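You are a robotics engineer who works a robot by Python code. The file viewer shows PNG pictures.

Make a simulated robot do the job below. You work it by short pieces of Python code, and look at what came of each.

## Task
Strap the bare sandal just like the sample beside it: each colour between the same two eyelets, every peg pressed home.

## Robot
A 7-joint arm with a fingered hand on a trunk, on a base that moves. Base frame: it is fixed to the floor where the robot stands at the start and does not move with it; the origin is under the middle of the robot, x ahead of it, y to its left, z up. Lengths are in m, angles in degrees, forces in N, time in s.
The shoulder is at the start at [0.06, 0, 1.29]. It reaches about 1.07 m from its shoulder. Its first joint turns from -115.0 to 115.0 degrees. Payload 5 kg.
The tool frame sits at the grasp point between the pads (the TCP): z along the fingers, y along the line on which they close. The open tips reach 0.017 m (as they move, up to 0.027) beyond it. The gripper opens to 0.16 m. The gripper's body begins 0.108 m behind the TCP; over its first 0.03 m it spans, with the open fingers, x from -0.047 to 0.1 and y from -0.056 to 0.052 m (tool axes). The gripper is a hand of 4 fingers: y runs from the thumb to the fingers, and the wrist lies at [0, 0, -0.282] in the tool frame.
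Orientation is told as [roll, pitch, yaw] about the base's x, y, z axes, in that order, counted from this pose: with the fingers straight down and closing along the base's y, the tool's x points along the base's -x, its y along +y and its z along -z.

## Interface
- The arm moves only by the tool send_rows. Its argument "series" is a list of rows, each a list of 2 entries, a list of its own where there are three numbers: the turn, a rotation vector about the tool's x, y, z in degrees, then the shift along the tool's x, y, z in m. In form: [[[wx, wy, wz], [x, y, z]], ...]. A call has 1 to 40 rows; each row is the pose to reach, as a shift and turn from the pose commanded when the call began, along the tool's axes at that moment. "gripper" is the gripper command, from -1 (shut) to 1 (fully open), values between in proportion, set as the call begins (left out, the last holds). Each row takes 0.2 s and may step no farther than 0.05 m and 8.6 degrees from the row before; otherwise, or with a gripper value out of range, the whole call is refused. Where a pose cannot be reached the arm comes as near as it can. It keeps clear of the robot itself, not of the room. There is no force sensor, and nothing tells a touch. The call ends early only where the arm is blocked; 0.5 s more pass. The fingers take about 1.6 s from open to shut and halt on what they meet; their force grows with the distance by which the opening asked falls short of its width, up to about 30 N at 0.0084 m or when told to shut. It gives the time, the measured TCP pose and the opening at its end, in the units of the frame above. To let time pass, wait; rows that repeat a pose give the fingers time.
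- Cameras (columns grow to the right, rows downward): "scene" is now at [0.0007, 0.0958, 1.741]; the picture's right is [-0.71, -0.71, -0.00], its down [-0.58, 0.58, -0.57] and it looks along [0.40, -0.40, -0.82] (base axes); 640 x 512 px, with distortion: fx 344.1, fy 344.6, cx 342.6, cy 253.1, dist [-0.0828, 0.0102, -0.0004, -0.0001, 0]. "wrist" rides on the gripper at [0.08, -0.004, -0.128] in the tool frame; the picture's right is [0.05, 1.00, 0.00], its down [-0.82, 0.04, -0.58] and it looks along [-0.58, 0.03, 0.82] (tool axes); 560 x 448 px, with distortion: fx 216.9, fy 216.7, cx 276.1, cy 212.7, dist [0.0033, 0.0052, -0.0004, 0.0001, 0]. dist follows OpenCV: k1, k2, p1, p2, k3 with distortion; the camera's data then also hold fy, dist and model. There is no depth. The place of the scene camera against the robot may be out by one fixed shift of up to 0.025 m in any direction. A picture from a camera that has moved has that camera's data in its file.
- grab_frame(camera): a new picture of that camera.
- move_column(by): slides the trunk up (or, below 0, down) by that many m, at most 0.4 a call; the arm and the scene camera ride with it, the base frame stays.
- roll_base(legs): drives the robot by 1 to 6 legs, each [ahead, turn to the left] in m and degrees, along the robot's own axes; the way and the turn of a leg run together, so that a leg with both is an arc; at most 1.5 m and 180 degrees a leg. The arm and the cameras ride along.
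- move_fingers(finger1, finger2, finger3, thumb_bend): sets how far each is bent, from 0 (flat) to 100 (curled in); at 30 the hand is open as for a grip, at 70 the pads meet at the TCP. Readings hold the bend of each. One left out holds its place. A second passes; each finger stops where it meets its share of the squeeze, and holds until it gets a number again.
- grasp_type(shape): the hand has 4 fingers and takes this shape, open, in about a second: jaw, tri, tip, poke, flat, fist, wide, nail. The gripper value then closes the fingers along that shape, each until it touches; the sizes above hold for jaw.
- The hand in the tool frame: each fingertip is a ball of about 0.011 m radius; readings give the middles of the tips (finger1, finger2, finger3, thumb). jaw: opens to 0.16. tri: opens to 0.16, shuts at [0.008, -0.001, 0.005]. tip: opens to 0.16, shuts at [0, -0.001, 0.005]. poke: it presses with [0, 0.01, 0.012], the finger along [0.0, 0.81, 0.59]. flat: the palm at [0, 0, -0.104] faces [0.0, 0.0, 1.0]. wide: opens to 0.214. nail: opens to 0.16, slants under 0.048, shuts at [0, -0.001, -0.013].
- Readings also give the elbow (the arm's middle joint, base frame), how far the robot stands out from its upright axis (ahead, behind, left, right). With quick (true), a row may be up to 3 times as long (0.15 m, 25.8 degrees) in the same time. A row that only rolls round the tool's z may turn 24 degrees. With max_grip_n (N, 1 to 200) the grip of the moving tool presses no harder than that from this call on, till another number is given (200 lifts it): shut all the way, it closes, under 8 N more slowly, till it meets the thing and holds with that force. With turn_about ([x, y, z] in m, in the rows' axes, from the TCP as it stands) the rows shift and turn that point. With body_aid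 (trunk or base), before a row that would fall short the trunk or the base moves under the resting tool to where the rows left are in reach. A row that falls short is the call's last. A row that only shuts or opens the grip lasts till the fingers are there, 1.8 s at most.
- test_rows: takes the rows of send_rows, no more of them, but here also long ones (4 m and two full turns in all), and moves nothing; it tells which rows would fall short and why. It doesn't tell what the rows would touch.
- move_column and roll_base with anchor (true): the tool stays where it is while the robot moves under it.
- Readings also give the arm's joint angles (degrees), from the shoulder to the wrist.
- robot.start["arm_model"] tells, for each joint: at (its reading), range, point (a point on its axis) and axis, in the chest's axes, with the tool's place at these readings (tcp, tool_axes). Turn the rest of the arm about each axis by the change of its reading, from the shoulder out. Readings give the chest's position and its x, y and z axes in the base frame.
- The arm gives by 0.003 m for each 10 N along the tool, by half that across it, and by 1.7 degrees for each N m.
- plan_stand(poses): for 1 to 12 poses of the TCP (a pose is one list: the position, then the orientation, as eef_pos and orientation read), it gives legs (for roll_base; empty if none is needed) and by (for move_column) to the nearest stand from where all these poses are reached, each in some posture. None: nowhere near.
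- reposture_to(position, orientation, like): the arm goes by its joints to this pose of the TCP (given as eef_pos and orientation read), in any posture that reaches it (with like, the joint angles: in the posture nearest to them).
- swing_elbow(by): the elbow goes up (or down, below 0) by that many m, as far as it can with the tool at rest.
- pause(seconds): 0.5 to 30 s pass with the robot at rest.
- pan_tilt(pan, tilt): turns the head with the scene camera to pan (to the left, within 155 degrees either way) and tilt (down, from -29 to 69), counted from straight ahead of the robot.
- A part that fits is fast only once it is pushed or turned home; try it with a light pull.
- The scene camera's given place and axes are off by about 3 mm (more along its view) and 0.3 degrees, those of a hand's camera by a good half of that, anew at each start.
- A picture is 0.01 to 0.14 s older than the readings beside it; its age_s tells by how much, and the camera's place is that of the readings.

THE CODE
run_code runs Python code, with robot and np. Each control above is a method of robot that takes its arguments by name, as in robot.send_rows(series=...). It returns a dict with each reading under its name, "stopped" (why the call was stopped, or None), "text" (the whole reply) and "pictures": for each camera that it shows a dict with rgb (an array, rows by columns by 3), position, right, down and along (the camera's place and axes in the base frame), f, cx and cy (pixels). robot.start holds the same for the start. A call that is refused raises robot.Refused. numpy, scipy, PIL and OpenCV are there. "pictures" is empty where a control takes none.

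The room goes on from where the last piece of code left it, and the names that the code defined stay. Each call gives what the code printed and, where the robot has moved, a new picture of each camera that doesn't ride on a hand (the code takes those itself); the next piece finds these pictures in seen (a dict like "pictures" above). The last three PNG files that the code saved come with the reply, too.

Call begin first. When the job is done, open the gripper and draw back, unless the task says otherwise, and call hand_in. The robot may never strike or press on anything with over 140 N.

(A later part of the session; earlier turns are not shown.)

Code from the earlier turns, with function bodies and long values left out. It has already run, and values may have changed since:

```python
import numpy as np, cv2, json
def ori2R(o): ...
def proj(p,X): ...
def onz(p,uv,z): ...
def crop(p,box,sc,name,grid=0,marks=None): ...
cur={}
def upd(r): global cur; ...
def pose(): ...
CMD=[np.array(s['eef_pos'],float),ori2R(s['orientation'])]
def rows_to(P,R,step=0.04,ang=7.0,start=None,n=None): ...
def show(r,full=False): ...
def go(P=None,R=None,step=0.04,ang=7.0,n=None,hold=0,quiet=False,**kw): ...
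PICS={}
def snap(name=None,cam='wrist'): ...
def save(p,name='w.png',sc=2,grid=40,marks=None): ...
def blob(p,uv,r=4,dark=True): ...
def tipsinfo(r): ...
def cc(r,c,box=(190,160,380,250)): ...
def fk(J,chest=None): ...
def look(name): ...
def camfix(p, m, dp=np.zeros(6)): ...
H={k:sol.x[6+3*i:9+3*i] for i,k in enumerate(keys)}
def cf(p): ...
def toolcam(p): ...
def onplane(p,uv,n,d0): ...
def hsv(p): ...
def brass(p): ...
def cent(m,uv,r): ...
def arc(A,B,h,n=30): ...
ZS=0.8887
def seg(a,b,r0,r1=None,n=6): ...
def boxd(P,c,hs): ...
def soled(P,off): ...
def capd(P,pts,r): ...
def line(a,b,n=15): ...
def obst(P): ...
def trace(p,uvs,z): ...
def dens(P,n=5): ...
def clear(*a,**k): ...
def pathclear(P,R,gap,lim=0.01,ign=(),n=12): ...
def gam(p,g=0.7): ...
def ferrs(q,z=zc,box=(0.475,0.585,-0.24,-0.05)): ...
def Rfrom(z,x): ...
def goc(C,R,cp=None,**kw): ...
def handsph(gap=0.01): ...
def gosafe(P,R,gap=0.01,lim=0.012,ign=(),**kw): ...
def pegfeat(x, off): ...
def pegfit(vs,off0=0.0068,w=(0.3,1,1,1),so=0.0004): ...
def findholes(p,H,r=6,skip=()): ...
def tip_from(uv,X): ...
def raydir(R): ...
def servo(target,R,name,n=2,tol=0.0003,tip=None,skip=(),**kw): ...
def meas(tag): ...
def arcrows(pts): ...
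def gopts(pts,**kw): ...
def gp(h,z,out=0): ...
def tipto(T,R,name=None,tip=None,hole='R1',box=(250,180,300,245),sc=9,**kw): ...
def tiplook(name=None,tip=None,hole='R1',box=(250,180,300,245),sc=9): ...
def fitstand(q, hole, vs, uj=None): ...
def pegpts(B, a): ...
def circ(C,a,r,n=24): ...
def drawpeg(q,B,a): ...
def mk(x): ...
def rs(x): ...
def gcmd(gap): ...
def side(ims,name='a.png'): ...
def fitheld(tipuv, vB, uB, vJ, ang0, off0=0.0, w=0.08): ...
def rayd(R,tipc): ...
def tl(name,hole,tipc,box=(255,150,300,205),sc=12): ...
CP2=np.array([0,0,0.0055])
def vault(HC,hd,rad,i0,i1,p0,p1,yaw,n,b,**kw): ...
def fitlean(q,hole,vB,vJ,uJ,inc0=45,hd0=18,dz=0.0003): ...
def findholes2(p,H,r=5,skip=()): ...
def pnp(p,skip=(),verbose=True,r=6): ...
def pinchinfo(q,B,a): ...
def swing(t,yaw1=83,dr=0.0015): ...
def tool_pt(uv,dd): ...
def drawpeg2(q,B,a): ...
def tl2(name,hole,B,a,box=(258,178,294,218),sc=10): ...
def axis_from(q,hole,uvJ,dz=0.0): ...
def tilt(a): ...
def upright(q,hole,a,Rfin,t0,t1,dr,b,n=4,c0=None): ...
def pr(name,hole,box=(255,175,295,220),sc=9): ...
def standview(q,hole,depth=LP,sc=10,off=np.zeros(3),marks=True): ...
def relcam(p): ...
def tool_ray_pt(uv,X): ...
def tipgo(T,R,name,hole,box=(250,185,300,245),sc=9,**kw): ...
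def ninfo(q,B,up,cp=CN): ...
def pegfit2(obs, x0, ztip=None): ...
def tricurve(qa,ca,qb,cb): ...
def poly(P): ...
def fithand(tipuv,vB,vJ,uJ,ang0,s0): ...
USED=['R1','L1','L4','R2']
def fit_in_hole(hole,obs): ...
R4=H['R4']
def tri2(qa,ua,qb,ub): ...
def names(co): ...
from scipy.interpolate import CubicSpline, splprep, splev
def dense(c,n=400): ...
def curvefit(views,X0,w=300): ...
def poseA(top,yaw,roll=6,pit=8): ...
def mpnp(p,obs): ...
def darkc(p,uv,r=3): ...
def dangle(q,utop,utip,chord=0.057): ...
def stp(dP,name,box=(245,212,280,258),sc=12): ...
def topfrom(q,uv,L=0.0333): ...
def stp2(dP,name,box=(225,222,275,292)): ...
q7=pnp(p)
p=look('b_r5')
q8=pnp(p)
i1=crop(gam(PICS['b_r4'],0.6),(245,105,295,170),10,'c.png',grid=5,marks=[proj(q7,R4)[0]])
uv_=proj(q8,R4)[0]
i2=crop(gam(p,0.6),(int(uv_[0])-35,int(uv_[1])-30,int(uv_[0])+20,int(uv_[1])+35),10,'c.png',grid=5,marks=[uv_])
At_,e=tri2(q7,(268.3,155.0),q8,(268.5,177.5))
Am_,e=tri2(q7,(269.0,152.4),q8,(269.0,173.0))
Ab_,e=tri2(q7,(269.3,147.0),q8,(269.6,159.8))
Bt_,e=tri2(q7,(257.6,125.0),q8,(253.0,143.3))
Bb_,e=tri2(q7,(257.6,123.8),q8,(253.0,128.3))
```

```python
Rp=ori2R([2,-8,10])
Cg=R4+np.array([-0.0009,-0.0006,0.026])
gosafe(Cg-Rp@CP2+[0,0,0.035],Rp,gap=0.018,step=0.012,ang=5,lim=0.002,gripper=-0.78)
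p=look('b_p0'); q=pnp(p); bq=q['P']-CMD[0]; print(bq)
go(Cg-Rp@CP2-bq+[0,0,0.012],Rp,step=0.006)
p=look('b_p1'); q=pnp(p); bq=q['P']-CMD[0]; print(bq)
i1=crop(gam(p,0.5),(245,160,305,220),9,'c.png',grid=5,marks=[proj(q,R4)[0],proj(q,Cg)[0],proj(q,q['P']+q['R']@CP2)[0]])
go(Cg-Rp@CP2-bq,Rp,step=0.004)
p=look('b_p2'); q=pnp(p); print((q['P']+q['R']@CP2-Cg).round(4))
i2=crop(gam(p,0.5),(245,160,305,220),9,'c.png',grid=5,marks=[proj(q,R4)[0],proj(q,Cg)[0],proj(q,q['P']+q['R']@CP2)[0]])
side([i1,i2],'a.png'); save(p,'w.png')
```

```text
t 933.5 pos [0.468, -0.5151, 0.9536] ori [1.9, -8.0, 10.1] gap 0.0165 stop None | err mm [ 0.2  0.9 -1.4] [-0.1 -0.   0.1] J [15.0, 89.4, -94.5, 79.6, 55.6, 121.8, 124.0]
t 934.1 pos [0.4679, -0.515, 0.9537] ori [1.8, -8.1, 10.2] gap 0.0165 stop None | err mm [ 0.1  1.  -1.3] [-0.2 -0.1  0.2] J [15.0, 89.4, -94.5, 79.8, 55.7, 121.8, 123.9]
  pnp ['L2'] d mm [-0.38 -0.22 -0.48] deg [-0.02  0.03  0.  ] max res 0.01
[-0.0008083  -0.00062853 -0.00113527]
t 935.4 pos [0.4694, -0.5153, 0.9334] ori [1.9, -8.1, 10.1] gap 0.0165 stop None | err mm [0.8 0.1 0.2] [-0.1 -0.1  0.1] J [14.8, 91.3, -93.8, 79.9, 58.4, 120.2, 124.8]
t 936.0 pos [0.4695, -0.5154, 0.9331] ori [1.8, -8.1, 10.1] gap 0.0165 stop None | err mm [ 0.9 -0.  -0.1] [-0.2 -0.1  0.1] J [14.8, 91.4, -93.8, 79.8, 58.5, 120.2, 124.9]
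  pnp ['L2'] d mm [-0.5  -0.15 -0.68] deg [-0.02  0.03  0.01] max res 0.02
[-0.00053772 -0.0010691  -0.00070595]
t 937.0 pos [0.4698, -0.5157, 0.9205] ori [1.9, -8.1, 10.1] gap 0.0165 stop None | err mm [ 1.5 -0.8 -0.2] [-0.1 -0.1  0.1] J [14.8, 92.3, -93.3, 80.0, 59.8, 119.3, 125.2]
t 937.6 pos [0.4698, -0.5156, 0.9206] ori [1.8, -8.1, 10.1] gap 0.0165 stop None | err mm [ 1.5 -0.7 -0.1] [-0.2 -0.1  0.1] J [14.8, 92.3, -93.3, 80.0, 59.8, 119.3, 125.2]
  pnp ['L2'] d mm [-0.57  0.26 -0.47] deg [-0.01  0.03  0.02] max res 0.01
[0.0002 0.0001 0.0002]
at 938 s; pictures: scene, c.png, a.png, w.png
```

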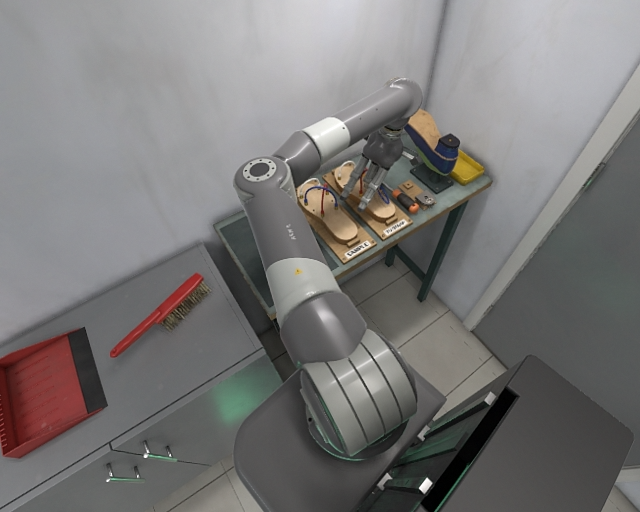

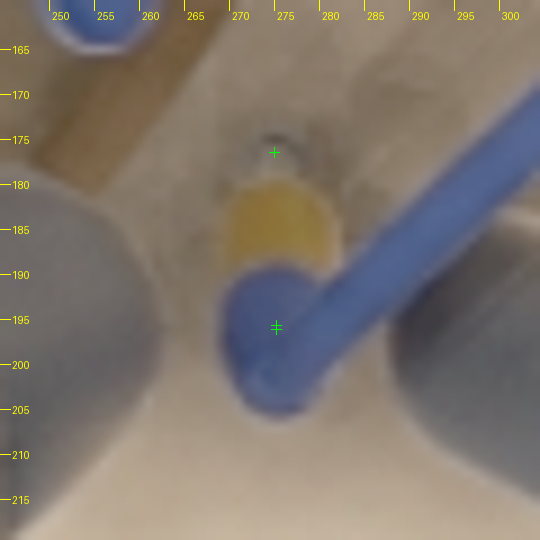

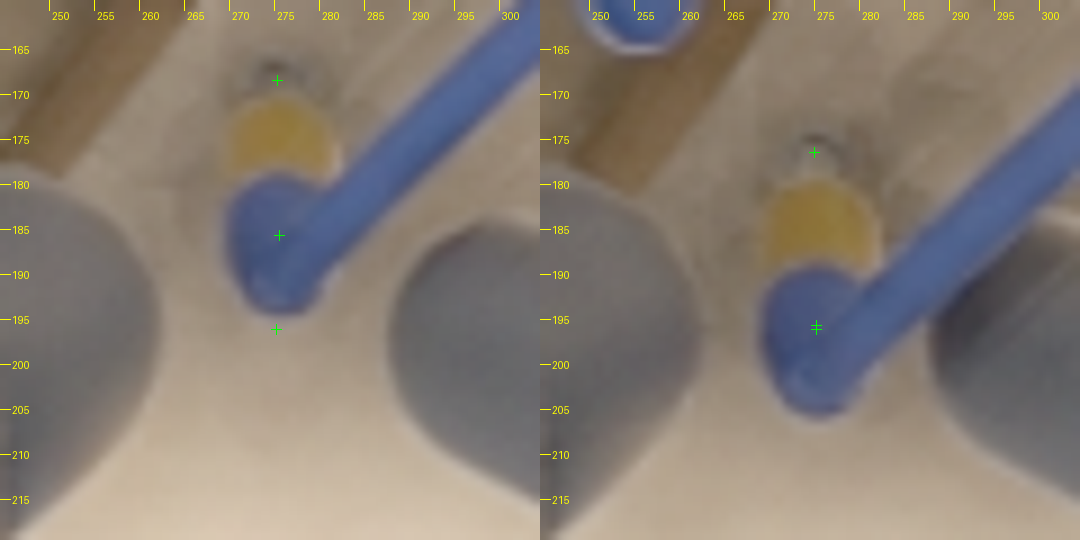

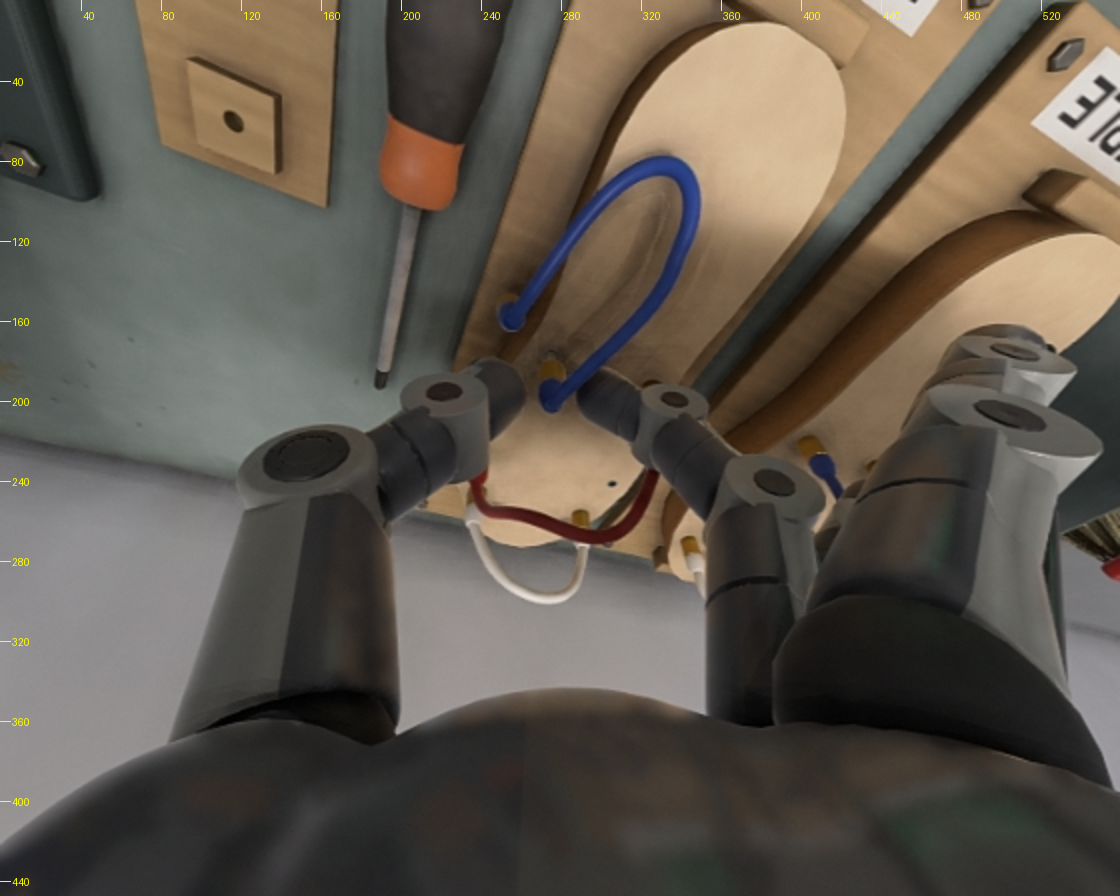

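```python
go(CMD[0],Rp,n=1,hold=6,gripper=-1,max_grip_n=4)
tipsinfo(cur)
p=look('b_p3'); q=pnp(p); print(((q['P']+q['R']@CP2-R4)*1000).round(1))
crop(gam(p,0.5),(245,160,305,220),9,'c.png',grid=5,marks=[proj(q,R4)[0],proj(q,q['P']+q['R']@CP2)[0]]); save(p,'w.png')
```

```text
t 939.8 pos [0.4698, -0.5156, 0.9207] ori [1.8, -8.1, 10.1] gap 0.0037 stop None | err mm [ 1.5 -0.7 -0. ] [-0.2 -0.1  0.1] J [14.8, 92.3, -93.3, 80.0, 59.8, 119.3, 125.2]
tip gap 0.0037 bend [17.0, 68.0, 18.0, 70.0] [[0.0296, 0.106, -0.0013], [0.0, 0.0149, 0.0073], [-0.0304, 0.1063, -0.001], [0.0002, -0.0134, 0.0054]]
t 940.4 pos [0.4698, -0.5156, 0.9207] ori [1.8, -8.1, 10.1] gap 0.0037 stop None | err mm [ 1.5 -0.7 -0. ] [-0.2 -0.1  0.1] J [14.8, 92.3, -93.3, 80.0, 59.8, 119.3, 125.2]
  pnp ['L2'] d mm [-0.57  0.26 -0.46] deg [-0.01  0.03  0.02] max res 0.01
[-0.7 -0.5 26.2]
at 940 s; pictures: scene, c.png, w.png
```

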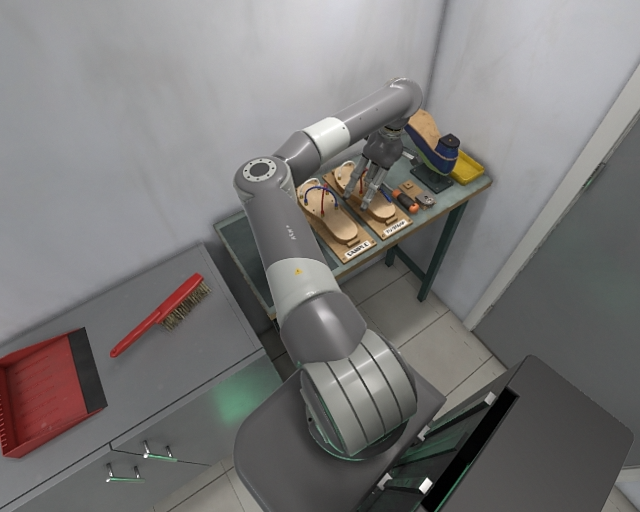

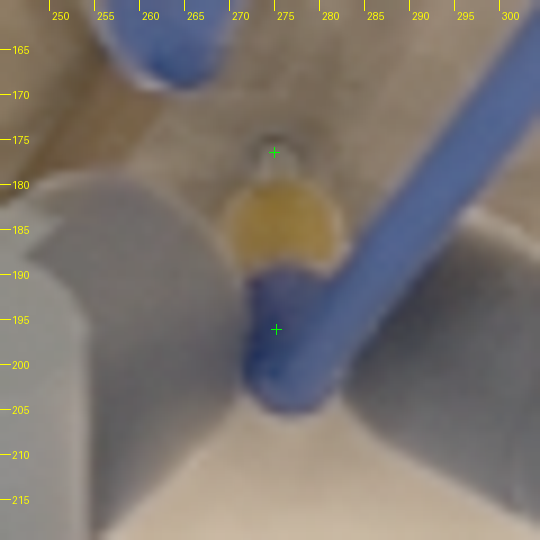

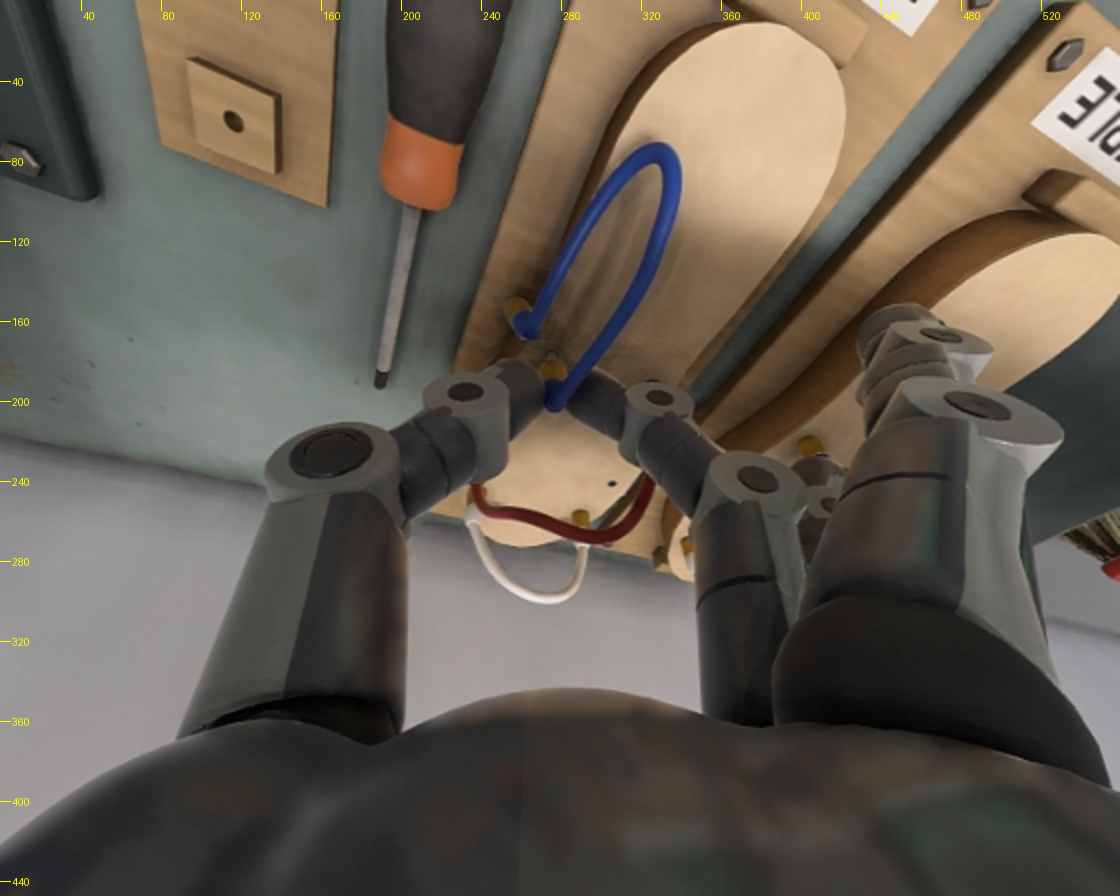

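```python
go(CMD[0]+np.array([0.0005,0,0]),Rp,n=1,hold=3,gripper=-1,max_grip_n=18,quiet=True); tipsinfo(cur)
ims=[]
for k in range(3):
    go(CMD[0]+np.array([0,0,-0.0025]),Rp,n=2,quiet=True)
    r_=pr('b_p4%d'%k,'R4',box=(255,170,295,215),sc=9)
    ims.append(r_ if not isinstance(r_,tuple) else [x for x in r_ if hasattr(x,'size') and hasattr(x,'paste')][0])
side(ims,'a.png'); tipsinfo(cur)
```

```text
tip gap 0.004 bend [25.0, 68.0, 26.0, 69.0] [[0.03, 0.0974, 0.004], [0.0007, 0.0129, 0.0065], [-0.0298, 0.0959, 0.0038], [-0.0004, -0.0129, 0.0038]]
t 942.5 pos [0.471, -0.5148, 0.9182] ori [1.9, -8.1, 10.1] gap 0.0043 stop None | err mm [ 2.2  0.1 -0. ] [-0.1 -0.1  0.1] J [14.7, 92.5, -93.2, 80.0, 60.1, 119.1, 125.4]
  pnp ['L2'] d mm [-0.47  0.4  -0.3 ] deg [-0.    0.02  0.03] max res 0.01
pinch-hole [ 0.3  0.  23.9] bias [ 0.1 -0.4 -0.3] gap 0.0043 [26.0, 68.0, 27.0, 69.0]
t 943.8 pos [0.4691, -0.5136, 0.917] ori [1.8, -8.1, 10.1] gap 0.0044 stop None | err mm [0.3 1.3 1.3] [-0.2 -0.1  0.1] J [14.8, 94.3, -94.2, 80.0, 61.5, 120.0, 125.1]
  pnp ['L2'] d mm [-0.02 -0.11 -0.08] deg [-0.  0. -0.] max res 0.0
pinch-hole [-0.2  0.1 22.3] bias [-0.4 -0.3  0.6] gap 0.0044 [26.0, 68.0, 27.0, 69.0]
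t 945.2 pos [0.4707, -0.5154, 0.915] ori [1.9, -8.2, 10.1] gap 0.0044 stop None | err mm [ 1.9 -0.5  1.8] [-0.1 -0.2  0.1] J [14.8, 94.5, -94.1, 79.9, 61.9, 119.8, 125.2]
  pnp ['L2'] d mm [-0.61  0.49 -0.4 ] deg [-0.    0.02  0.03] max res 0.01
pinch-hole [-0.  -0.2 19.7] bias [-0.2 -0.7  0.5] gap 0.0044 [26.0, 68.0, 27.0, 69.0]
tip gap 0.0044 bend [26.0, 68.0, 27.0, 69.0] [[0.0306, 0.0954, 0.0047], [0.0007, 0.0129, 0.0065], [-0.0301, 0.0954, 0.0038], [-0.0004, -0.0129, 0.0038]]
at 945 s; pictures: scene, a.png
```

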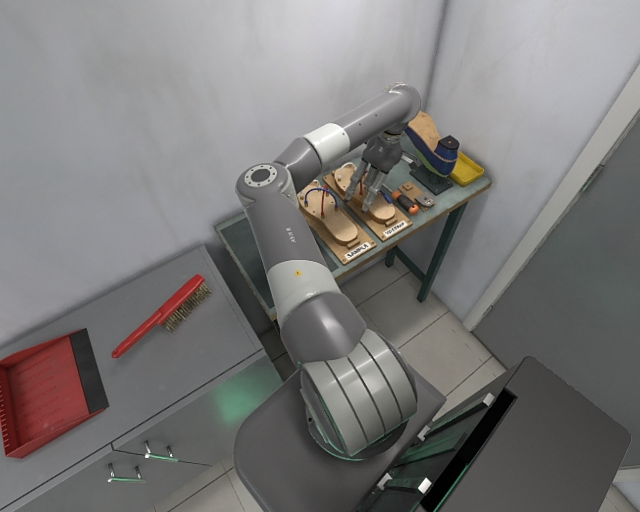

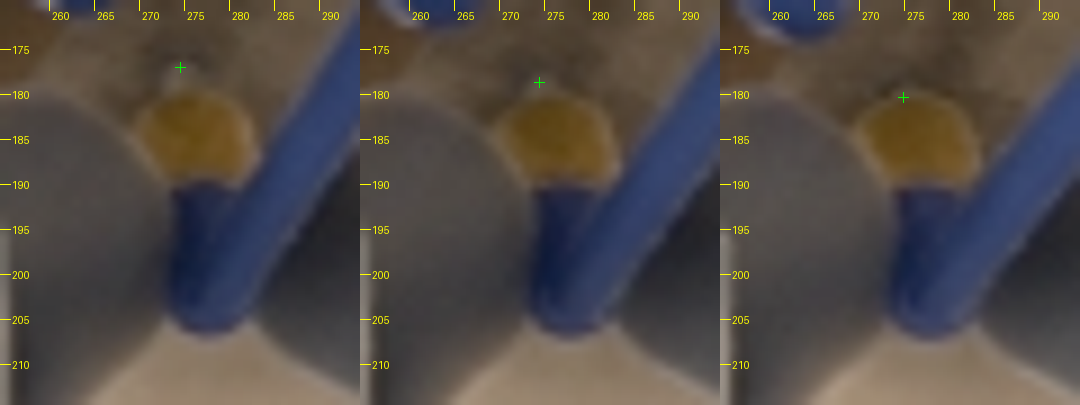

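```python
def prs(dz,name,hole,box=(255,170,295,215),**kw):
    go(CMD[0]+np.array([0,0,dz]),CMD[1],n=2,quiet=True,**kw)
    r_=pr(name,hole,box=box,sc=9)
    return r_ if not isinstance(r_,tuple) else [x for x in r_ if hasattr(x,'paste')][0]
go(CMD[0],Rp,n=1,hold=3,gripper=-1,max_grip_n=200,quiet=True); tipsinfo(cur)
ims=[prs(-0.003,'b_p5%d'%k,'R4') for k in range(3)]
side(ims,'a.png'); tipsinfo(cur)
```

```text
tip gap 0.0046 bend [27.0, 69.0, 27.0, 69.0] [[0.0296, 0.0954, 0.0046], [0.0007, 0.0129, 0.0065], [-0.0301, 0.0954, 0.0038], [0.0, -0.0119, 0.0029]]
t 947.4 pos [0.469, -0.5137, 0.9141] ori [1.8, -8.2, 10.1] gap 0.0048 stop None | err mm [0.2 1.2 3.9] [-0.2 -0.2  0.1] J [14.8, 94.6, -94.0, 79.9, 62.1, 119.7, 125.3]
  pnp ['L2'] d mm [-0.25 -0.95 -0.99] deg [-0.03  0.03 -0.02] max res 0.02
pinch-hole [-0.4 -0.2 19.1] bias [-0.6 -0.6  2.9] gap 0.0048 [27.0, 69.0, 27.0, 69.0]
t 948.5 pos [0.47, -0.5157, 0.9125] ori [1.8, -8.3, 10.2] gap 0.005 stop None | err mm [ 1.2 -0.8  5.3] [-0.1 -0.3  0.2] J [14.8, 94.7, -94.0, 79.9, 62.3, 119.5, 125.4]
  pnp ['L2'] d mm [-1.05  0.58 -0.67] deg [-0.01  0.03  0.04] max res 0.02
pinch-hole [-0.2 -0.6 17.8] bias [-0.4 -1.1  4.6] gap 0.005 [27.0, 69.0, 27.0, 69.0]
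t 950.0 pos [0.47, -0.5147, 0.9082] ori [1.9, -8.3, 10.2] gap 0.0052 stop None | err mm [1.2 0.2 4. ] [-0.  -0.3  0.2] J [14.8, 95.1, -93.9, 79.8, 62.7, 119.3, 125.6]
  pnp ['L2'] d mm [-0.43 -0.2  -0.84] deg [-0.02  0.03  0.  ] max res 0.02
pinch-hole [ 0.4 -0.4 13.3] bias [ 0.3 -0.9  3.1] gap 0.0052 [27.0, 69.0, 27.0, 69.0]
tip gap 0.0052 bend [27.0, 69.0, 27.0, 69.0] [[0.0296, 0.0954, 0.0046], [0.0007, 0.0129, 0.0065], [-0.0301, 0.0954, 0.0038], [0.0, -0.0119, 0.0029]]
at 950 s; pictures: scene, a.png
```

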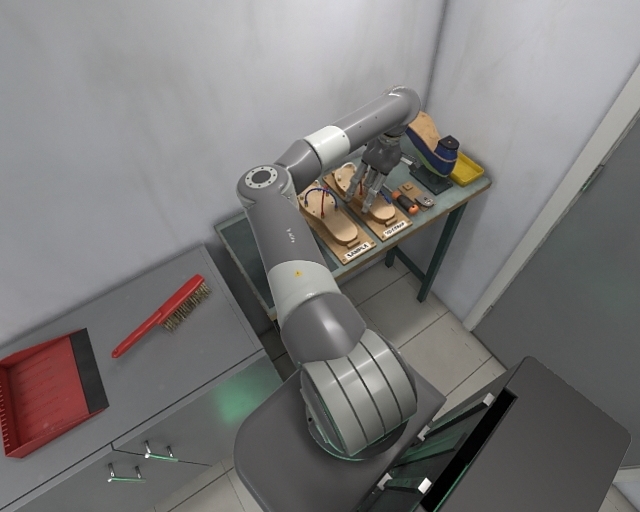

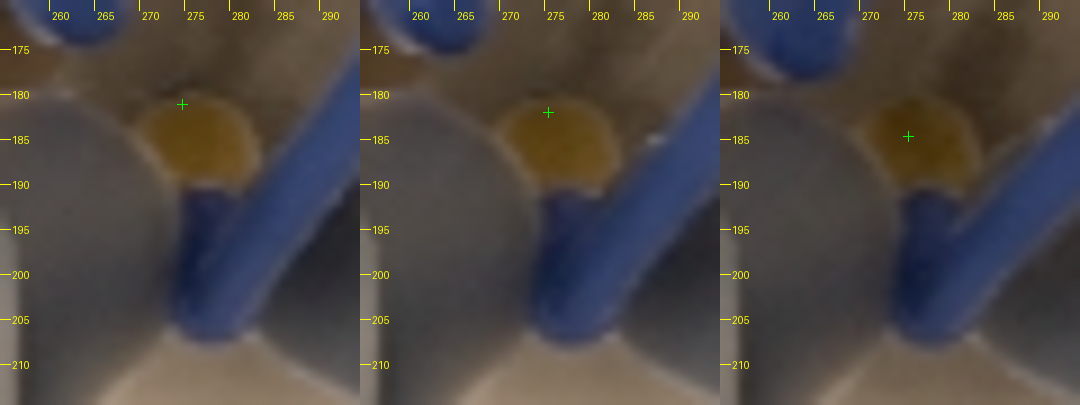

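```python
ims=[prs(-0.003,'b_p60','R4')]
ims.append(prs(0.0075,'b_p61','R4'))
go(CMD[0],Rp,n=1,hold=5,gripper=-0.8,max_grip_n=200,quiet=True)
ims.append(prs(0.0,'b_p62','R4'))
side(ims,'a.png'); tipsinfo(cur); save(PICS['b_p62'],'w.png')
```

```text
t 951.2 pos [0.4696, -0.5163, 0.9078] ori [1.8, -8.3, 10.1] gap 0.0052 stop None | err mm [ 0.8 -1.4  6.6] [-0.1 -0.3  0.1] J [14.8, 95.2, -93.8, 79.8, 62.9, 119.1, 125.6]
  pnp ['L2'] d mm [-1.42  0.87 -0.75] deg [-0.01  0.03  0.05] max res 0.02
pinch-hole [-1. -1. 13.] bias [-1.1 -1.4  5.8] gap 0.0052 [27.0, 69.0, 27.0, 69.0]
t 952.5 pos [0.4701, -0.5155, 0.9085] ori [1.9, -8.3, 10.1] gap 0.0047 stop None | err mm [ 1.3 -0.6 -0.2] [-0.  -0.3  0.1] J [14.7, 94.9, -93.7, 80.0, 62.5, 119.1, 125.5]
  pnp ['L2'] d mm [-0.99  0.22 -1.18] deg [-0.02  0.04  0.03] max res 0.02
pinch-hole [-0.7 -0.5 13.4] bias [-0.8 -1.  -1.3] gap 0.0047 [27.0, 69.0, 27.0, 69.0]
t 955.6 pos [0.4695, -0.5159, 0.9072] ori [1.8, -8.2, 10.1] gap 0.0154 stop None | err mm [ 0.7 -1.  -1.5] [-0.2 -0.2  0.1] J [14.7, 94.9, -93.7, 80.1, 62.5, 119.1, 125.5]
  pnp ['L2'] d mm [-0.8   0.93 -0.42] deg [-0.    0.02  0.04] max res 0.02
pinch-hole [-0.8 -0.  13.5] bias [-1.  -0.5 -1.2] gap 0.0154 [2.0, 66.0, 2.0, 66.0]
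tip gap 0.0154 bend [2.0, 66.0, 2.0, 66.0] [[0.0291, 0.1236, -0.0145], [-0.0001, 0.0186, 0.0068], [-0.03, 0.1251, -0.0149], [0.0, -0.021, 0.0046]]
at 956 s; pictures: scene, a.png, w.png
```

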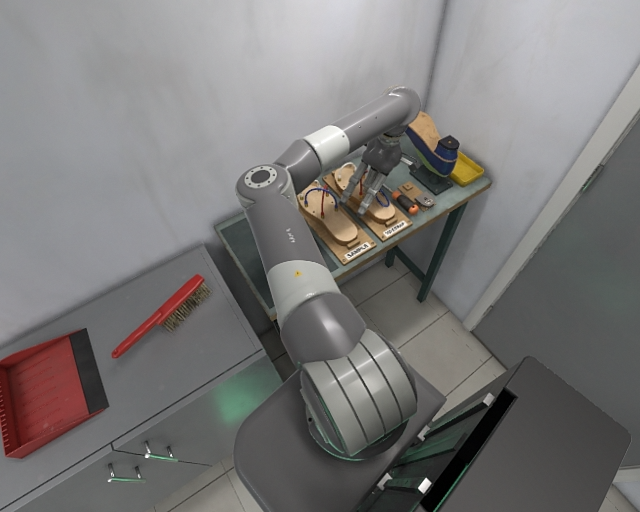

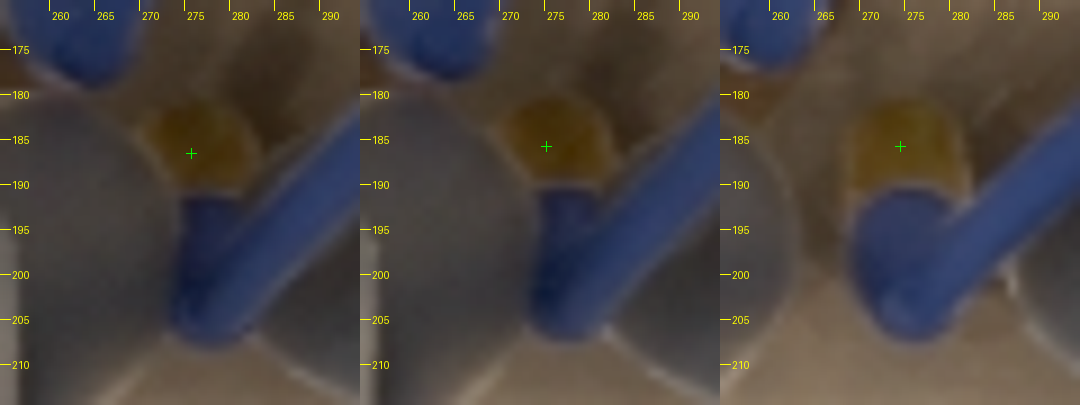

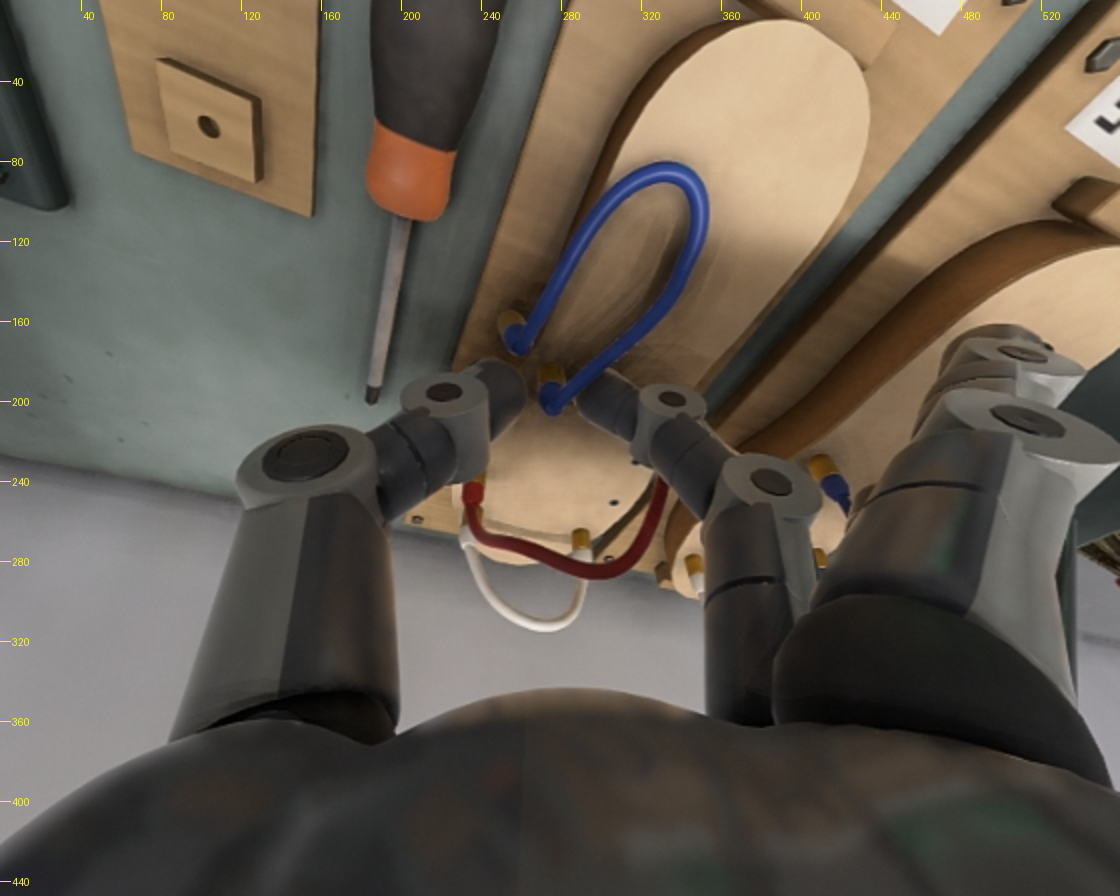

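```python
USED.append('R4')
go(CMD[0]+np.array([0.003,0,0.002]),Rp,n=2,hold=2,gripper=-0.7,quiet=True)
go(CMD[0]+np.array([0.002,0,0.04]),Rp,step=0.005,quiet=True)
gosafe(np.array([0.435,-0.515,0.96]),[0,-30,12],gap=0.024,step=0.012,ang=5,lim=0.003)
p=look('b_v1'); q8=pnp(p); save(p,'w1.png')
uv_=proj(q8,R4)[0]
i1=crop(gam(p,0.6),(int(uv_[0])-35,int(uv_[1])-40,int(uv_[0])+20,int(uv_[1])+30),10,'c.png',grid=5,marks=[uv_])
gosafe(np.array([0.455,-0.53,0.975]),[0,-12,75],gap=0.024,step=0.012,ang=5,lim=0.006)
p=look('b_v2'); q9=pnp(p); save(p,'w.png')
uv_=proj(q9,R4)[0]
i2=crop(gam(p,0.6),(int(uv_[0])-25,int(uv_[1])-45,int(uv_[0])+30,int(uv_[1])+25),10,'c.png',grid=5,marks=[uv_])
side([i1,i2],'a.png')
```

```text
t 960.2 pos [0.4366, -0.5148, 0.9596] ori [-0.1, -30.2, 12.1] gap 0.0232 stop None | err mm [ 1.6  0.2 -0.4] [-0.  -0.2  0. ] J [19.8, 81.7, -83.0, 93.3, 63.9, 123.9, 103.2]
t 960.8 pos [0.4364, -0.515, 0.9596] ori [0.0, -30.1, 12.1] gap 0.0232 stop None | err mm [ 1.4  0.  -0.4] [ 0.  -0.1  0.1] J [19.8, 81.7, -83.1, 93.2, 63.8, 123.9, 103.3]
  pnp ['R3'] d mm [-0.49  0.69 -0.65] deg [0.02 0.04 0.02] max res 0.02
t 963.9 pos [0.4568, -0.5297, 0.9747] ori [0.0, -12.0, 75.1] gap 0.0234 stop None | err mm [ 1.8  0.3 -0.3] [ 0.  -0.   0.1] J [25.3, 76.6, -77.1, 64.5, 36.1, 118.0, 67.6]
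t 964.5 pos [0.4568, -0.5297, 0.9747] ori [0.0, -12.0, 75.0] gap 0.0234 stop None | err mm [ 1.8  0.3 -0.3] [0. 0. 0.] J [25.2, 76.6, -77.1, 64.6, 36.2, 118.0, 67.6]
  pnp ['R3'] d mm [-0.82 -0.7  -0.61] deg [-0.03  0.04 -0.01] max res 0.02
at 964 s; pictures: scene, w.png, c.png, a.png
```

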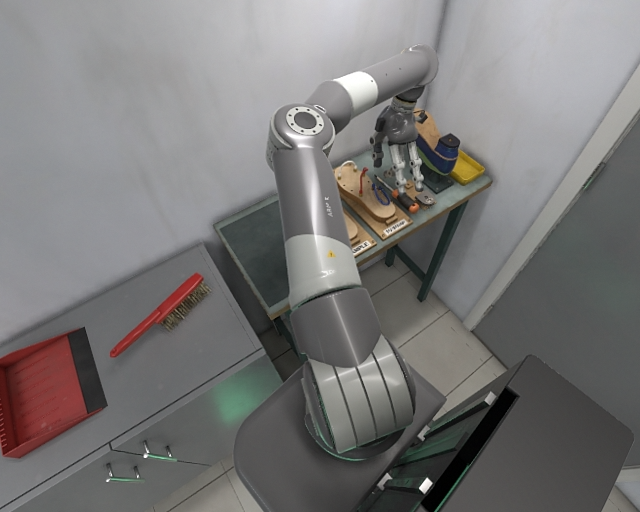

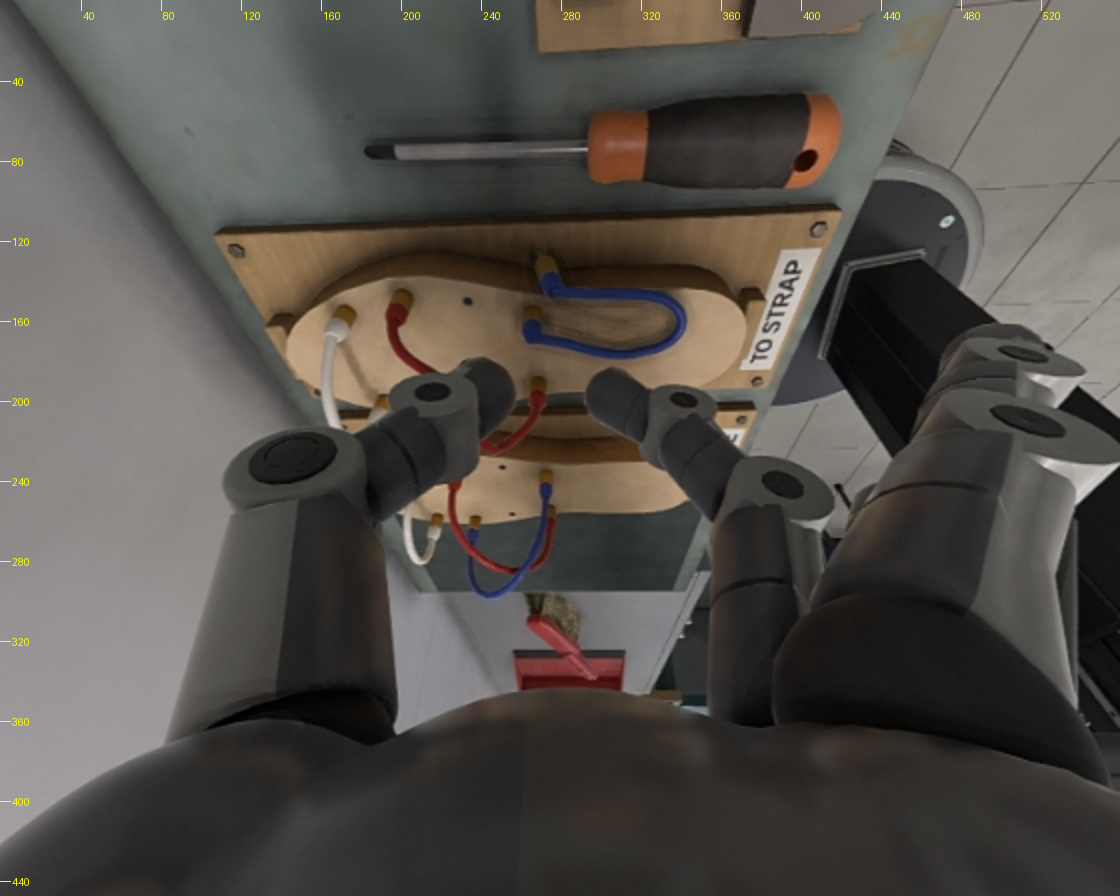

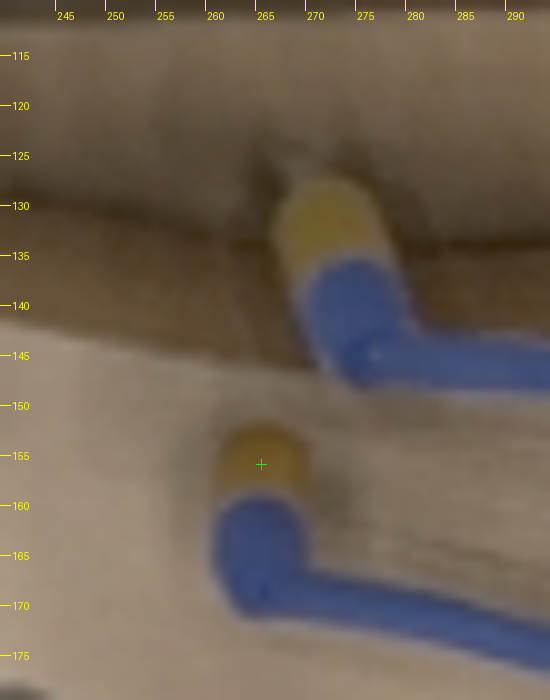

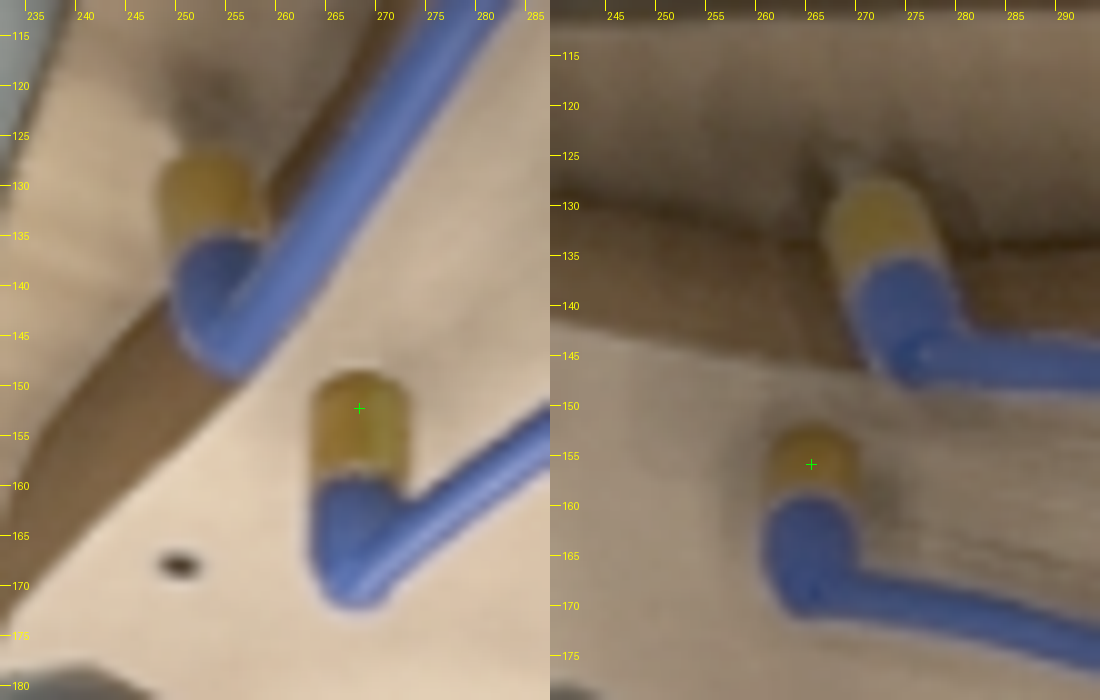

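```python
Bt_,e=tri2(q8,(255.5,146.0),q9,(275.5,145.3)); print('B top',Bt_.round(4),e)
Bm_,e=tri2(q8,(254.3,140.5),q9,(274.6,140.2)); print('B boot',Bm_.round(4),e)
Bb_,e=tri2(q8,(252.8,129.5),q9,(271.5,130.8)); print('B ferrule bottom',Bb_.round(4),e)
print('tip on board',onz(q9,(268.8,126),0.8646).round(4))
ax=(Bt_-Bb_); print(np.linalg.norm(ax),ax/np.linalg.norm(ax))
for uv in [(241,142.3),(255,144.5),(270,146.5),(290,147.5)]: print('edge',onz(q9,uv,ZS).round(4))
cs8=np.array([(255.5,146),(263,135),(271,123),(280,112)])
for uv in [(285,145.5),(305,146),(322,147),(335,151),(341,160),(337,169),(325,175),(310,177),(295,175),(280,171.5)]: print(uv,onz(q9,uv,0.895).round(4))
```

```text
B top [ 0.4557 -0.5294  0.8964] 0.5480506494570986
B boot [ 0.4564 -0.531   0.8897] 0.22331454168406156
B ferrule bottom [ 0.4594 -0.5331  0.8738] 0.06161507015800781
tip on board [ 0.4622 -0.5344  0.8646]
0.023150320949201074 [-0.15935665  0.15827313  0.97445117]
edge [ 0.4893 -0.5349  0.8887]
edge [ 0.4765 -0.5298  0.8887]
edge [ 0.4625 -0.5247  0.8887]
edge [ 0.4433 -0.5196  0.8887]
(285, 145.5) [ 0.4472 -0.5263  0.895 ]
(305, 146) [ 0.4286 -0.5219  0.895 ]
(322, 147) [ 0.4127 -0.5175  0.895 ]
(335, 151) [ 0.4006 -0.5106  0.895 ]
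(341, 160) [ 0.3949 -0.499   0.895 ]
(337, 169) [ 0.3989 -0.4887  0.895 ]
(325, 175) [ 0.4115 -0.4834  0.895 ]
(310, 177) [ 0.4275 -0.4839  0.895 ]
(295, 175) [ 0.443  -0.4899  0.895 ]
(280, 171.5) [ 0.4578 -0.4976  0.895 ]
at 964 s; pictures: none, as the robot has not moved
```

```python
i1=crop(gam(PICS['b_v1'],0.6),(240,70,340,180),9,'c1.png',grid=10)
i2=crop(gam(PICS['b_v2'],0.6),(255,120,355,190),10,'c2.png',grid=10)
L2=np.array(H['L2'])
for yaw in list(range(-30,75,15))+list(range(150,260,15)):
    R=ori2R([0,0,yaw])
    c1=clear(L2+[0,0,0.026]-R@CP2,R,0.018); c2=clear(L2+[0,0,0.013]-R@CP2,R,0.005)
    f=lambda c:[x for x in c if x[0]<8 and not (x[2]=='sole' and x[1] in('th','f2'))]
    print(yaw,f(c1),'|',f(c2))
```

```text
-30 [(0.0, 'f1', 'sstraps'), (4.4, 'th', 'red')] | [(-3.1, 'f1', 'sstraps'), (1.1, 'th', 'red'), (5.5, 'f1', 'ssole'), (5.5, 'f3', 'ssole')]
-15 [(-15.4, 'f1', 'sstraps'), (-7.9, 'f3', 'sstraps')] | [(-12.8, 'f1', 'sstraps'), (-10.6, 'f3', 'sstraps'), (5.5, 'f1', 'ssole'), (5.5, 'f3', 'ssole')]
0 [(-15.9, 'f1', 'sstraps'), (-2.1, 'f3', 'sstraps'), (4.6, 'th', 'white')] | [(-13.5, 'f1', 'sstraps'), (-3.2, 'f3', 'sstraps'), (3.4, 'th', 'white'), (5.5, 'f1', 'ssole'), (5.5, 'f3', 'ssole')]
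15 [(-12.0, 'f1', 'sstraps'), (-8.2, 'f3', 'sstraps'), (-6.5, 'th', 'white')] | [(-13.8, 'f1', 'sstraps'), (-8.0, 'th', 'white'), (-5.6, 'f3', 'sstraps'), (5.5, 'f1', 'ssole'), (5.5, 'f3', 'ssole')]
30 [(-16.6, 'f3', 'sstraps'), (-15.0, 'th', 'white')] | [(-17.5, 'th', 'white'), (-14.6, 'f3', 'sstraps'), (5.5, 'f3', 'ssole')]
45 [(-19.2, 'th', 'white'), (-11.1, 'f3', 'sstraps')] | [(-15.9, 'th', 'white'), (-9.0, 'f3', 'sstraps'), (5.5, 'f3', 'ssole')]
60 [(-16.8, 'th', 'white'), (4.7, 'f3', 'sstraps')] | [(-18.1, 'th', 'white'), (1.8, 'f3', 'sstraps'), (6.7, 'f3', 'ssole')]
150 [(2.7, 'f3', 'red'), (7.5, 'f2', 'red')] | [(-1.5, 'f3', 'red'), (5.7, 'f1', 'red'), (6.5, 'f2', 'red')]
165 [(2.1, 'f3', 'red')] | [(-3.4, 'f3', 'red'), (7.4, 'th', 'sstraps')]
180 [(6.5, 'f2', 'white'), (7.4, 'f3', 'red')] | [(1.9, 'f3', 'red'), (2.7, 'f1', 'white'), (3.5, 'th', 'sstraps'), (5.9, 'f2', 'white')]
195 [(-4.4, 'f2', 'white')] | [(-5.3, 'f2', 'white'), (7.9, 'th', 'sstraps')]
210 [(-13.8, 'f2', 'white')] | [(-14.9, 'f2', 'white'), (5.2, 'f3', 'white')]
225 [(-14.2, 'f2', 'white'), (-1.8, 'f1', 'wall')] | [(-14.2, 'f2', 'white'), (-1.8, 'f1', 'wall'), (3.6, 'f3', 'white')]
240 [(-12.5, 'f2', 'white'), (-10.2, 'f1', 'wall')] | [(-13.7, 'f2', 'white'), (-10.2, 'f1', 'wall')]
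255 [(-12.3, 'f2', 'white'), (-10.0, 'f1', 'wall'), (-3.8, 'f3', 'wall')] | [(-14.6, 'f2', 'white'), (-10.0, 'f1', 'wall'), (-3.8, 'f3', 'wall')]
at 964 s; pictures: c1.png, c2.png
```

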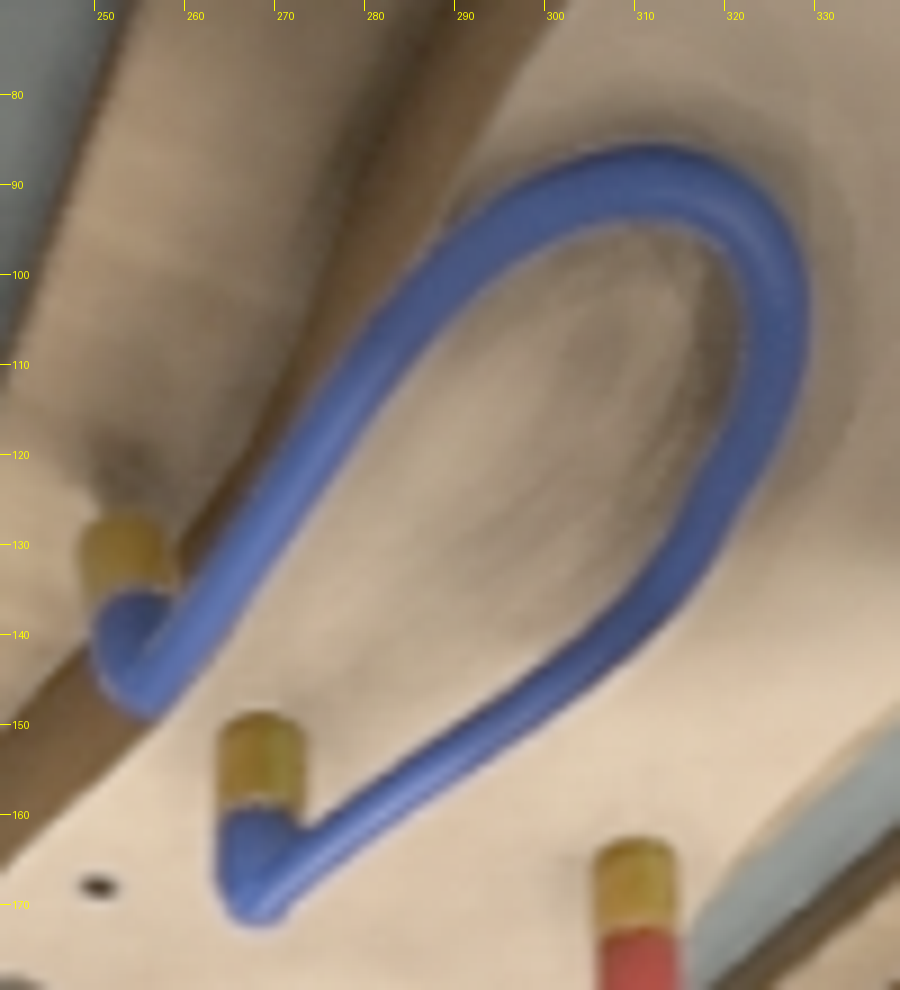

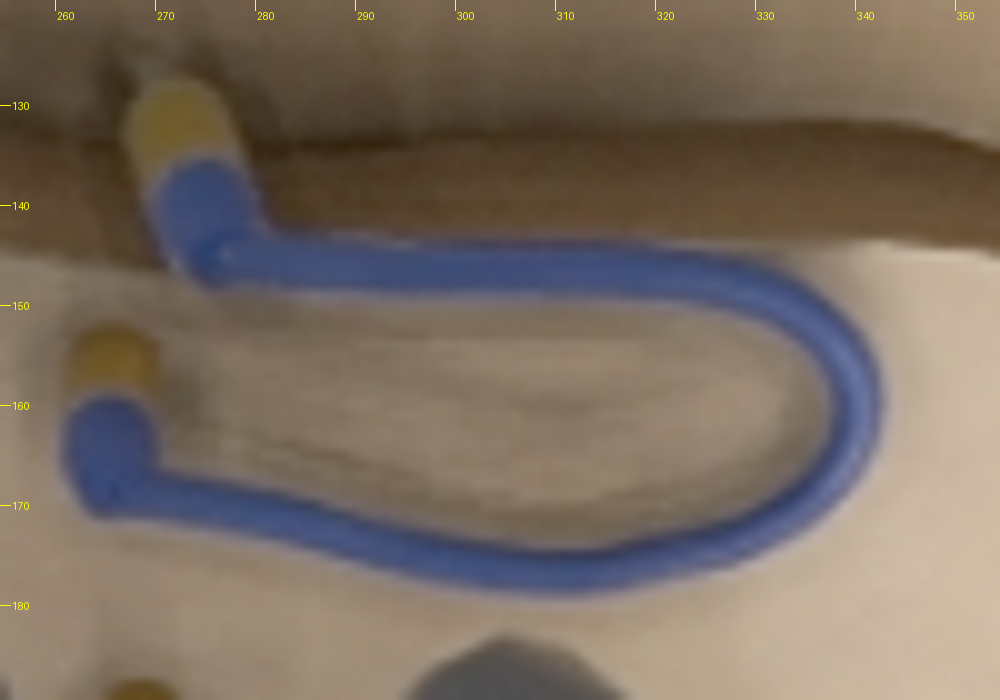

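```python
c8=np.array([(148,683),(210,595),(280,495),(350,400),(420,312),(500,238),(580,198),(650,186),(710,200),(755,240),(778,300),(770,380),(735,475),(685,565),(620,640),(520,712),(420,778),(330,843),(260,895)])/9+[239.5,69.5]
c9=np.array([(212,258),(300,263),(400,268),(500,270),(600,270),(690,276),(770,298),(830,345),(857,400),(840,460),(790,512),(720,547),(640,567),(560,574),(460,562),(360,537),(260,510),(180,496),(115,490)])/10+[254.5,119.5]
o_=tricurve(q8,c8,q9,c9); print(o_.round(4))
X0_=np.array([onz(q9,uv,z_) for uv,z_ in zip(c9,np.r_[np.full(8,0.895),np.linspace(0.894,0.909,11)])])
tck,_=splprep(X0_.T,s=1e-6); X0_=np.array(splev(np.linspace(0,1,25),tck)).T
Xc=curvefit([(q8,c8),(q9,c9)],X0_)
sl=np.r_[0,np.cumsum(np.linalg.norm(np.diff(Xc,axis=0),axis=1))]
print(np.c_[sl,Xc].round(4))
for uv in [(320,144.5),(335,144.2),(345,144.3),(355,145.3)]: print('edge',onz(q9,uv,ZS).round(4))
for uv in [(258,147),(270,132),(280,112),(289,93),(295,82)]: print('edge8',onz(q8,uv,ZS).round(4))
```

```text
[[ 0.451  -0.5298  0.8996]
 [ 0.4382 -0.5264  0.8996]
 [ 0.4276 -0.5225  0.8971]
 [ 0.4201 -0.5183  0.8928]
 [ 0.4126 -0.5145  0.8898]
 [ 0.4037 -0.5107  0.8908]
 [ 0.3993 -0.5057  0.8902]
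 [ 0.3965 -0.5011  0.891 ]
 [ 0.3954 -0.4968  0.8923]
 [ 0.3969 -0.4924  0.8933]
 [ 0.4005 -0.4888  0.8942]
 [ 0.4058 -0.487   0.8964]
 [ 0.4138 -0.4864  0.8983]
 [ 0.4244 -0.4862  0.8981]
 [ 0.4272 -0.4917  0.9053]
 [ 0.4384 -0.4967  0.9056]
 [ 0.4487 -0.5033  0.9067]
 [ 0.4542 -0.5106  0.9119]
 [ 0.4614 -0.5157  0.9142]]
max res 0.26
[[ 0.      0.4557 -0.5313  0.9   ]
 [ 0.0068  0.4491 -0.5296  0.9002]
 [ 0.0138  0.4424 -0.5275  0.8997]
 [ 0.0211  0.4356 -0.5252  0.8987]
 [ 0.0287  0.4286 -0.5227  0.8971]
 [ 0.0364  0.4216 -0.52    0.8952]
 [ 0.0442  0.4147 -0.5171  0.8933]
 [ 0.0516  0.4081 -0.5139  0.8919]
 [ 0.0585  0.4025 -0.51    0.8911]
 [ 0.0647  0.3983 -0.5054  0.8911]
 [ 0.0702  0.3958 -0.5005  0.8917]
 [ 0.0751  0.3954 -0.4958  0.8927]
 [ 0.0798  0.3973 -0.4916  0.8939]
 [ 0.085   0.4012 -0.4885  0.8953]
 [ 0.091   0.4068 -0.4868  0.8969]
 [ 0.0979  0.4135 -0.4864  0.8985]
 [ 0.1053  0.4207 -0.487   0.9   ]
 [ 0.1127  0.4277 -0.4889  0.9015]
 [ 0.1201  0.4342 -0.4922  0.9029]
 [ 0.1274  0.4401 -0.4963  0.9041]
 [ 0.1345  0.4456 -0.5005  0.9055]
 [ 0.1411  0.4506 -0.5046  0.9069]
 [ 0.1472  0.4553 -0.5081  0.9083]
 [ 0.1525  0.4597 -0.5111  0.9094]
 [ 0.1572  0.4637 -0.5134  0.9102]]
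edge [ 0.4139 -0.5168  0.8887]
edge [ 0.3995 -0.5142  0.8887]
edge [ 0.39   -0.512   0.8887]
edge [ 0.3804 -0.5089  0.8887]
edge8 [ 0.4648 -0.5262  0.8887]
edge8 [ 0.4434 -0.5196  0.8887]
edge8 [ 0.4214 -0.5168  0.8887]
edge8 [ 0.4043 -0.515   0.8887]
edge8 [ 0.3955 -0.5136  0.8887]
at 964 s; pictures: none, as the robot has not moved
```

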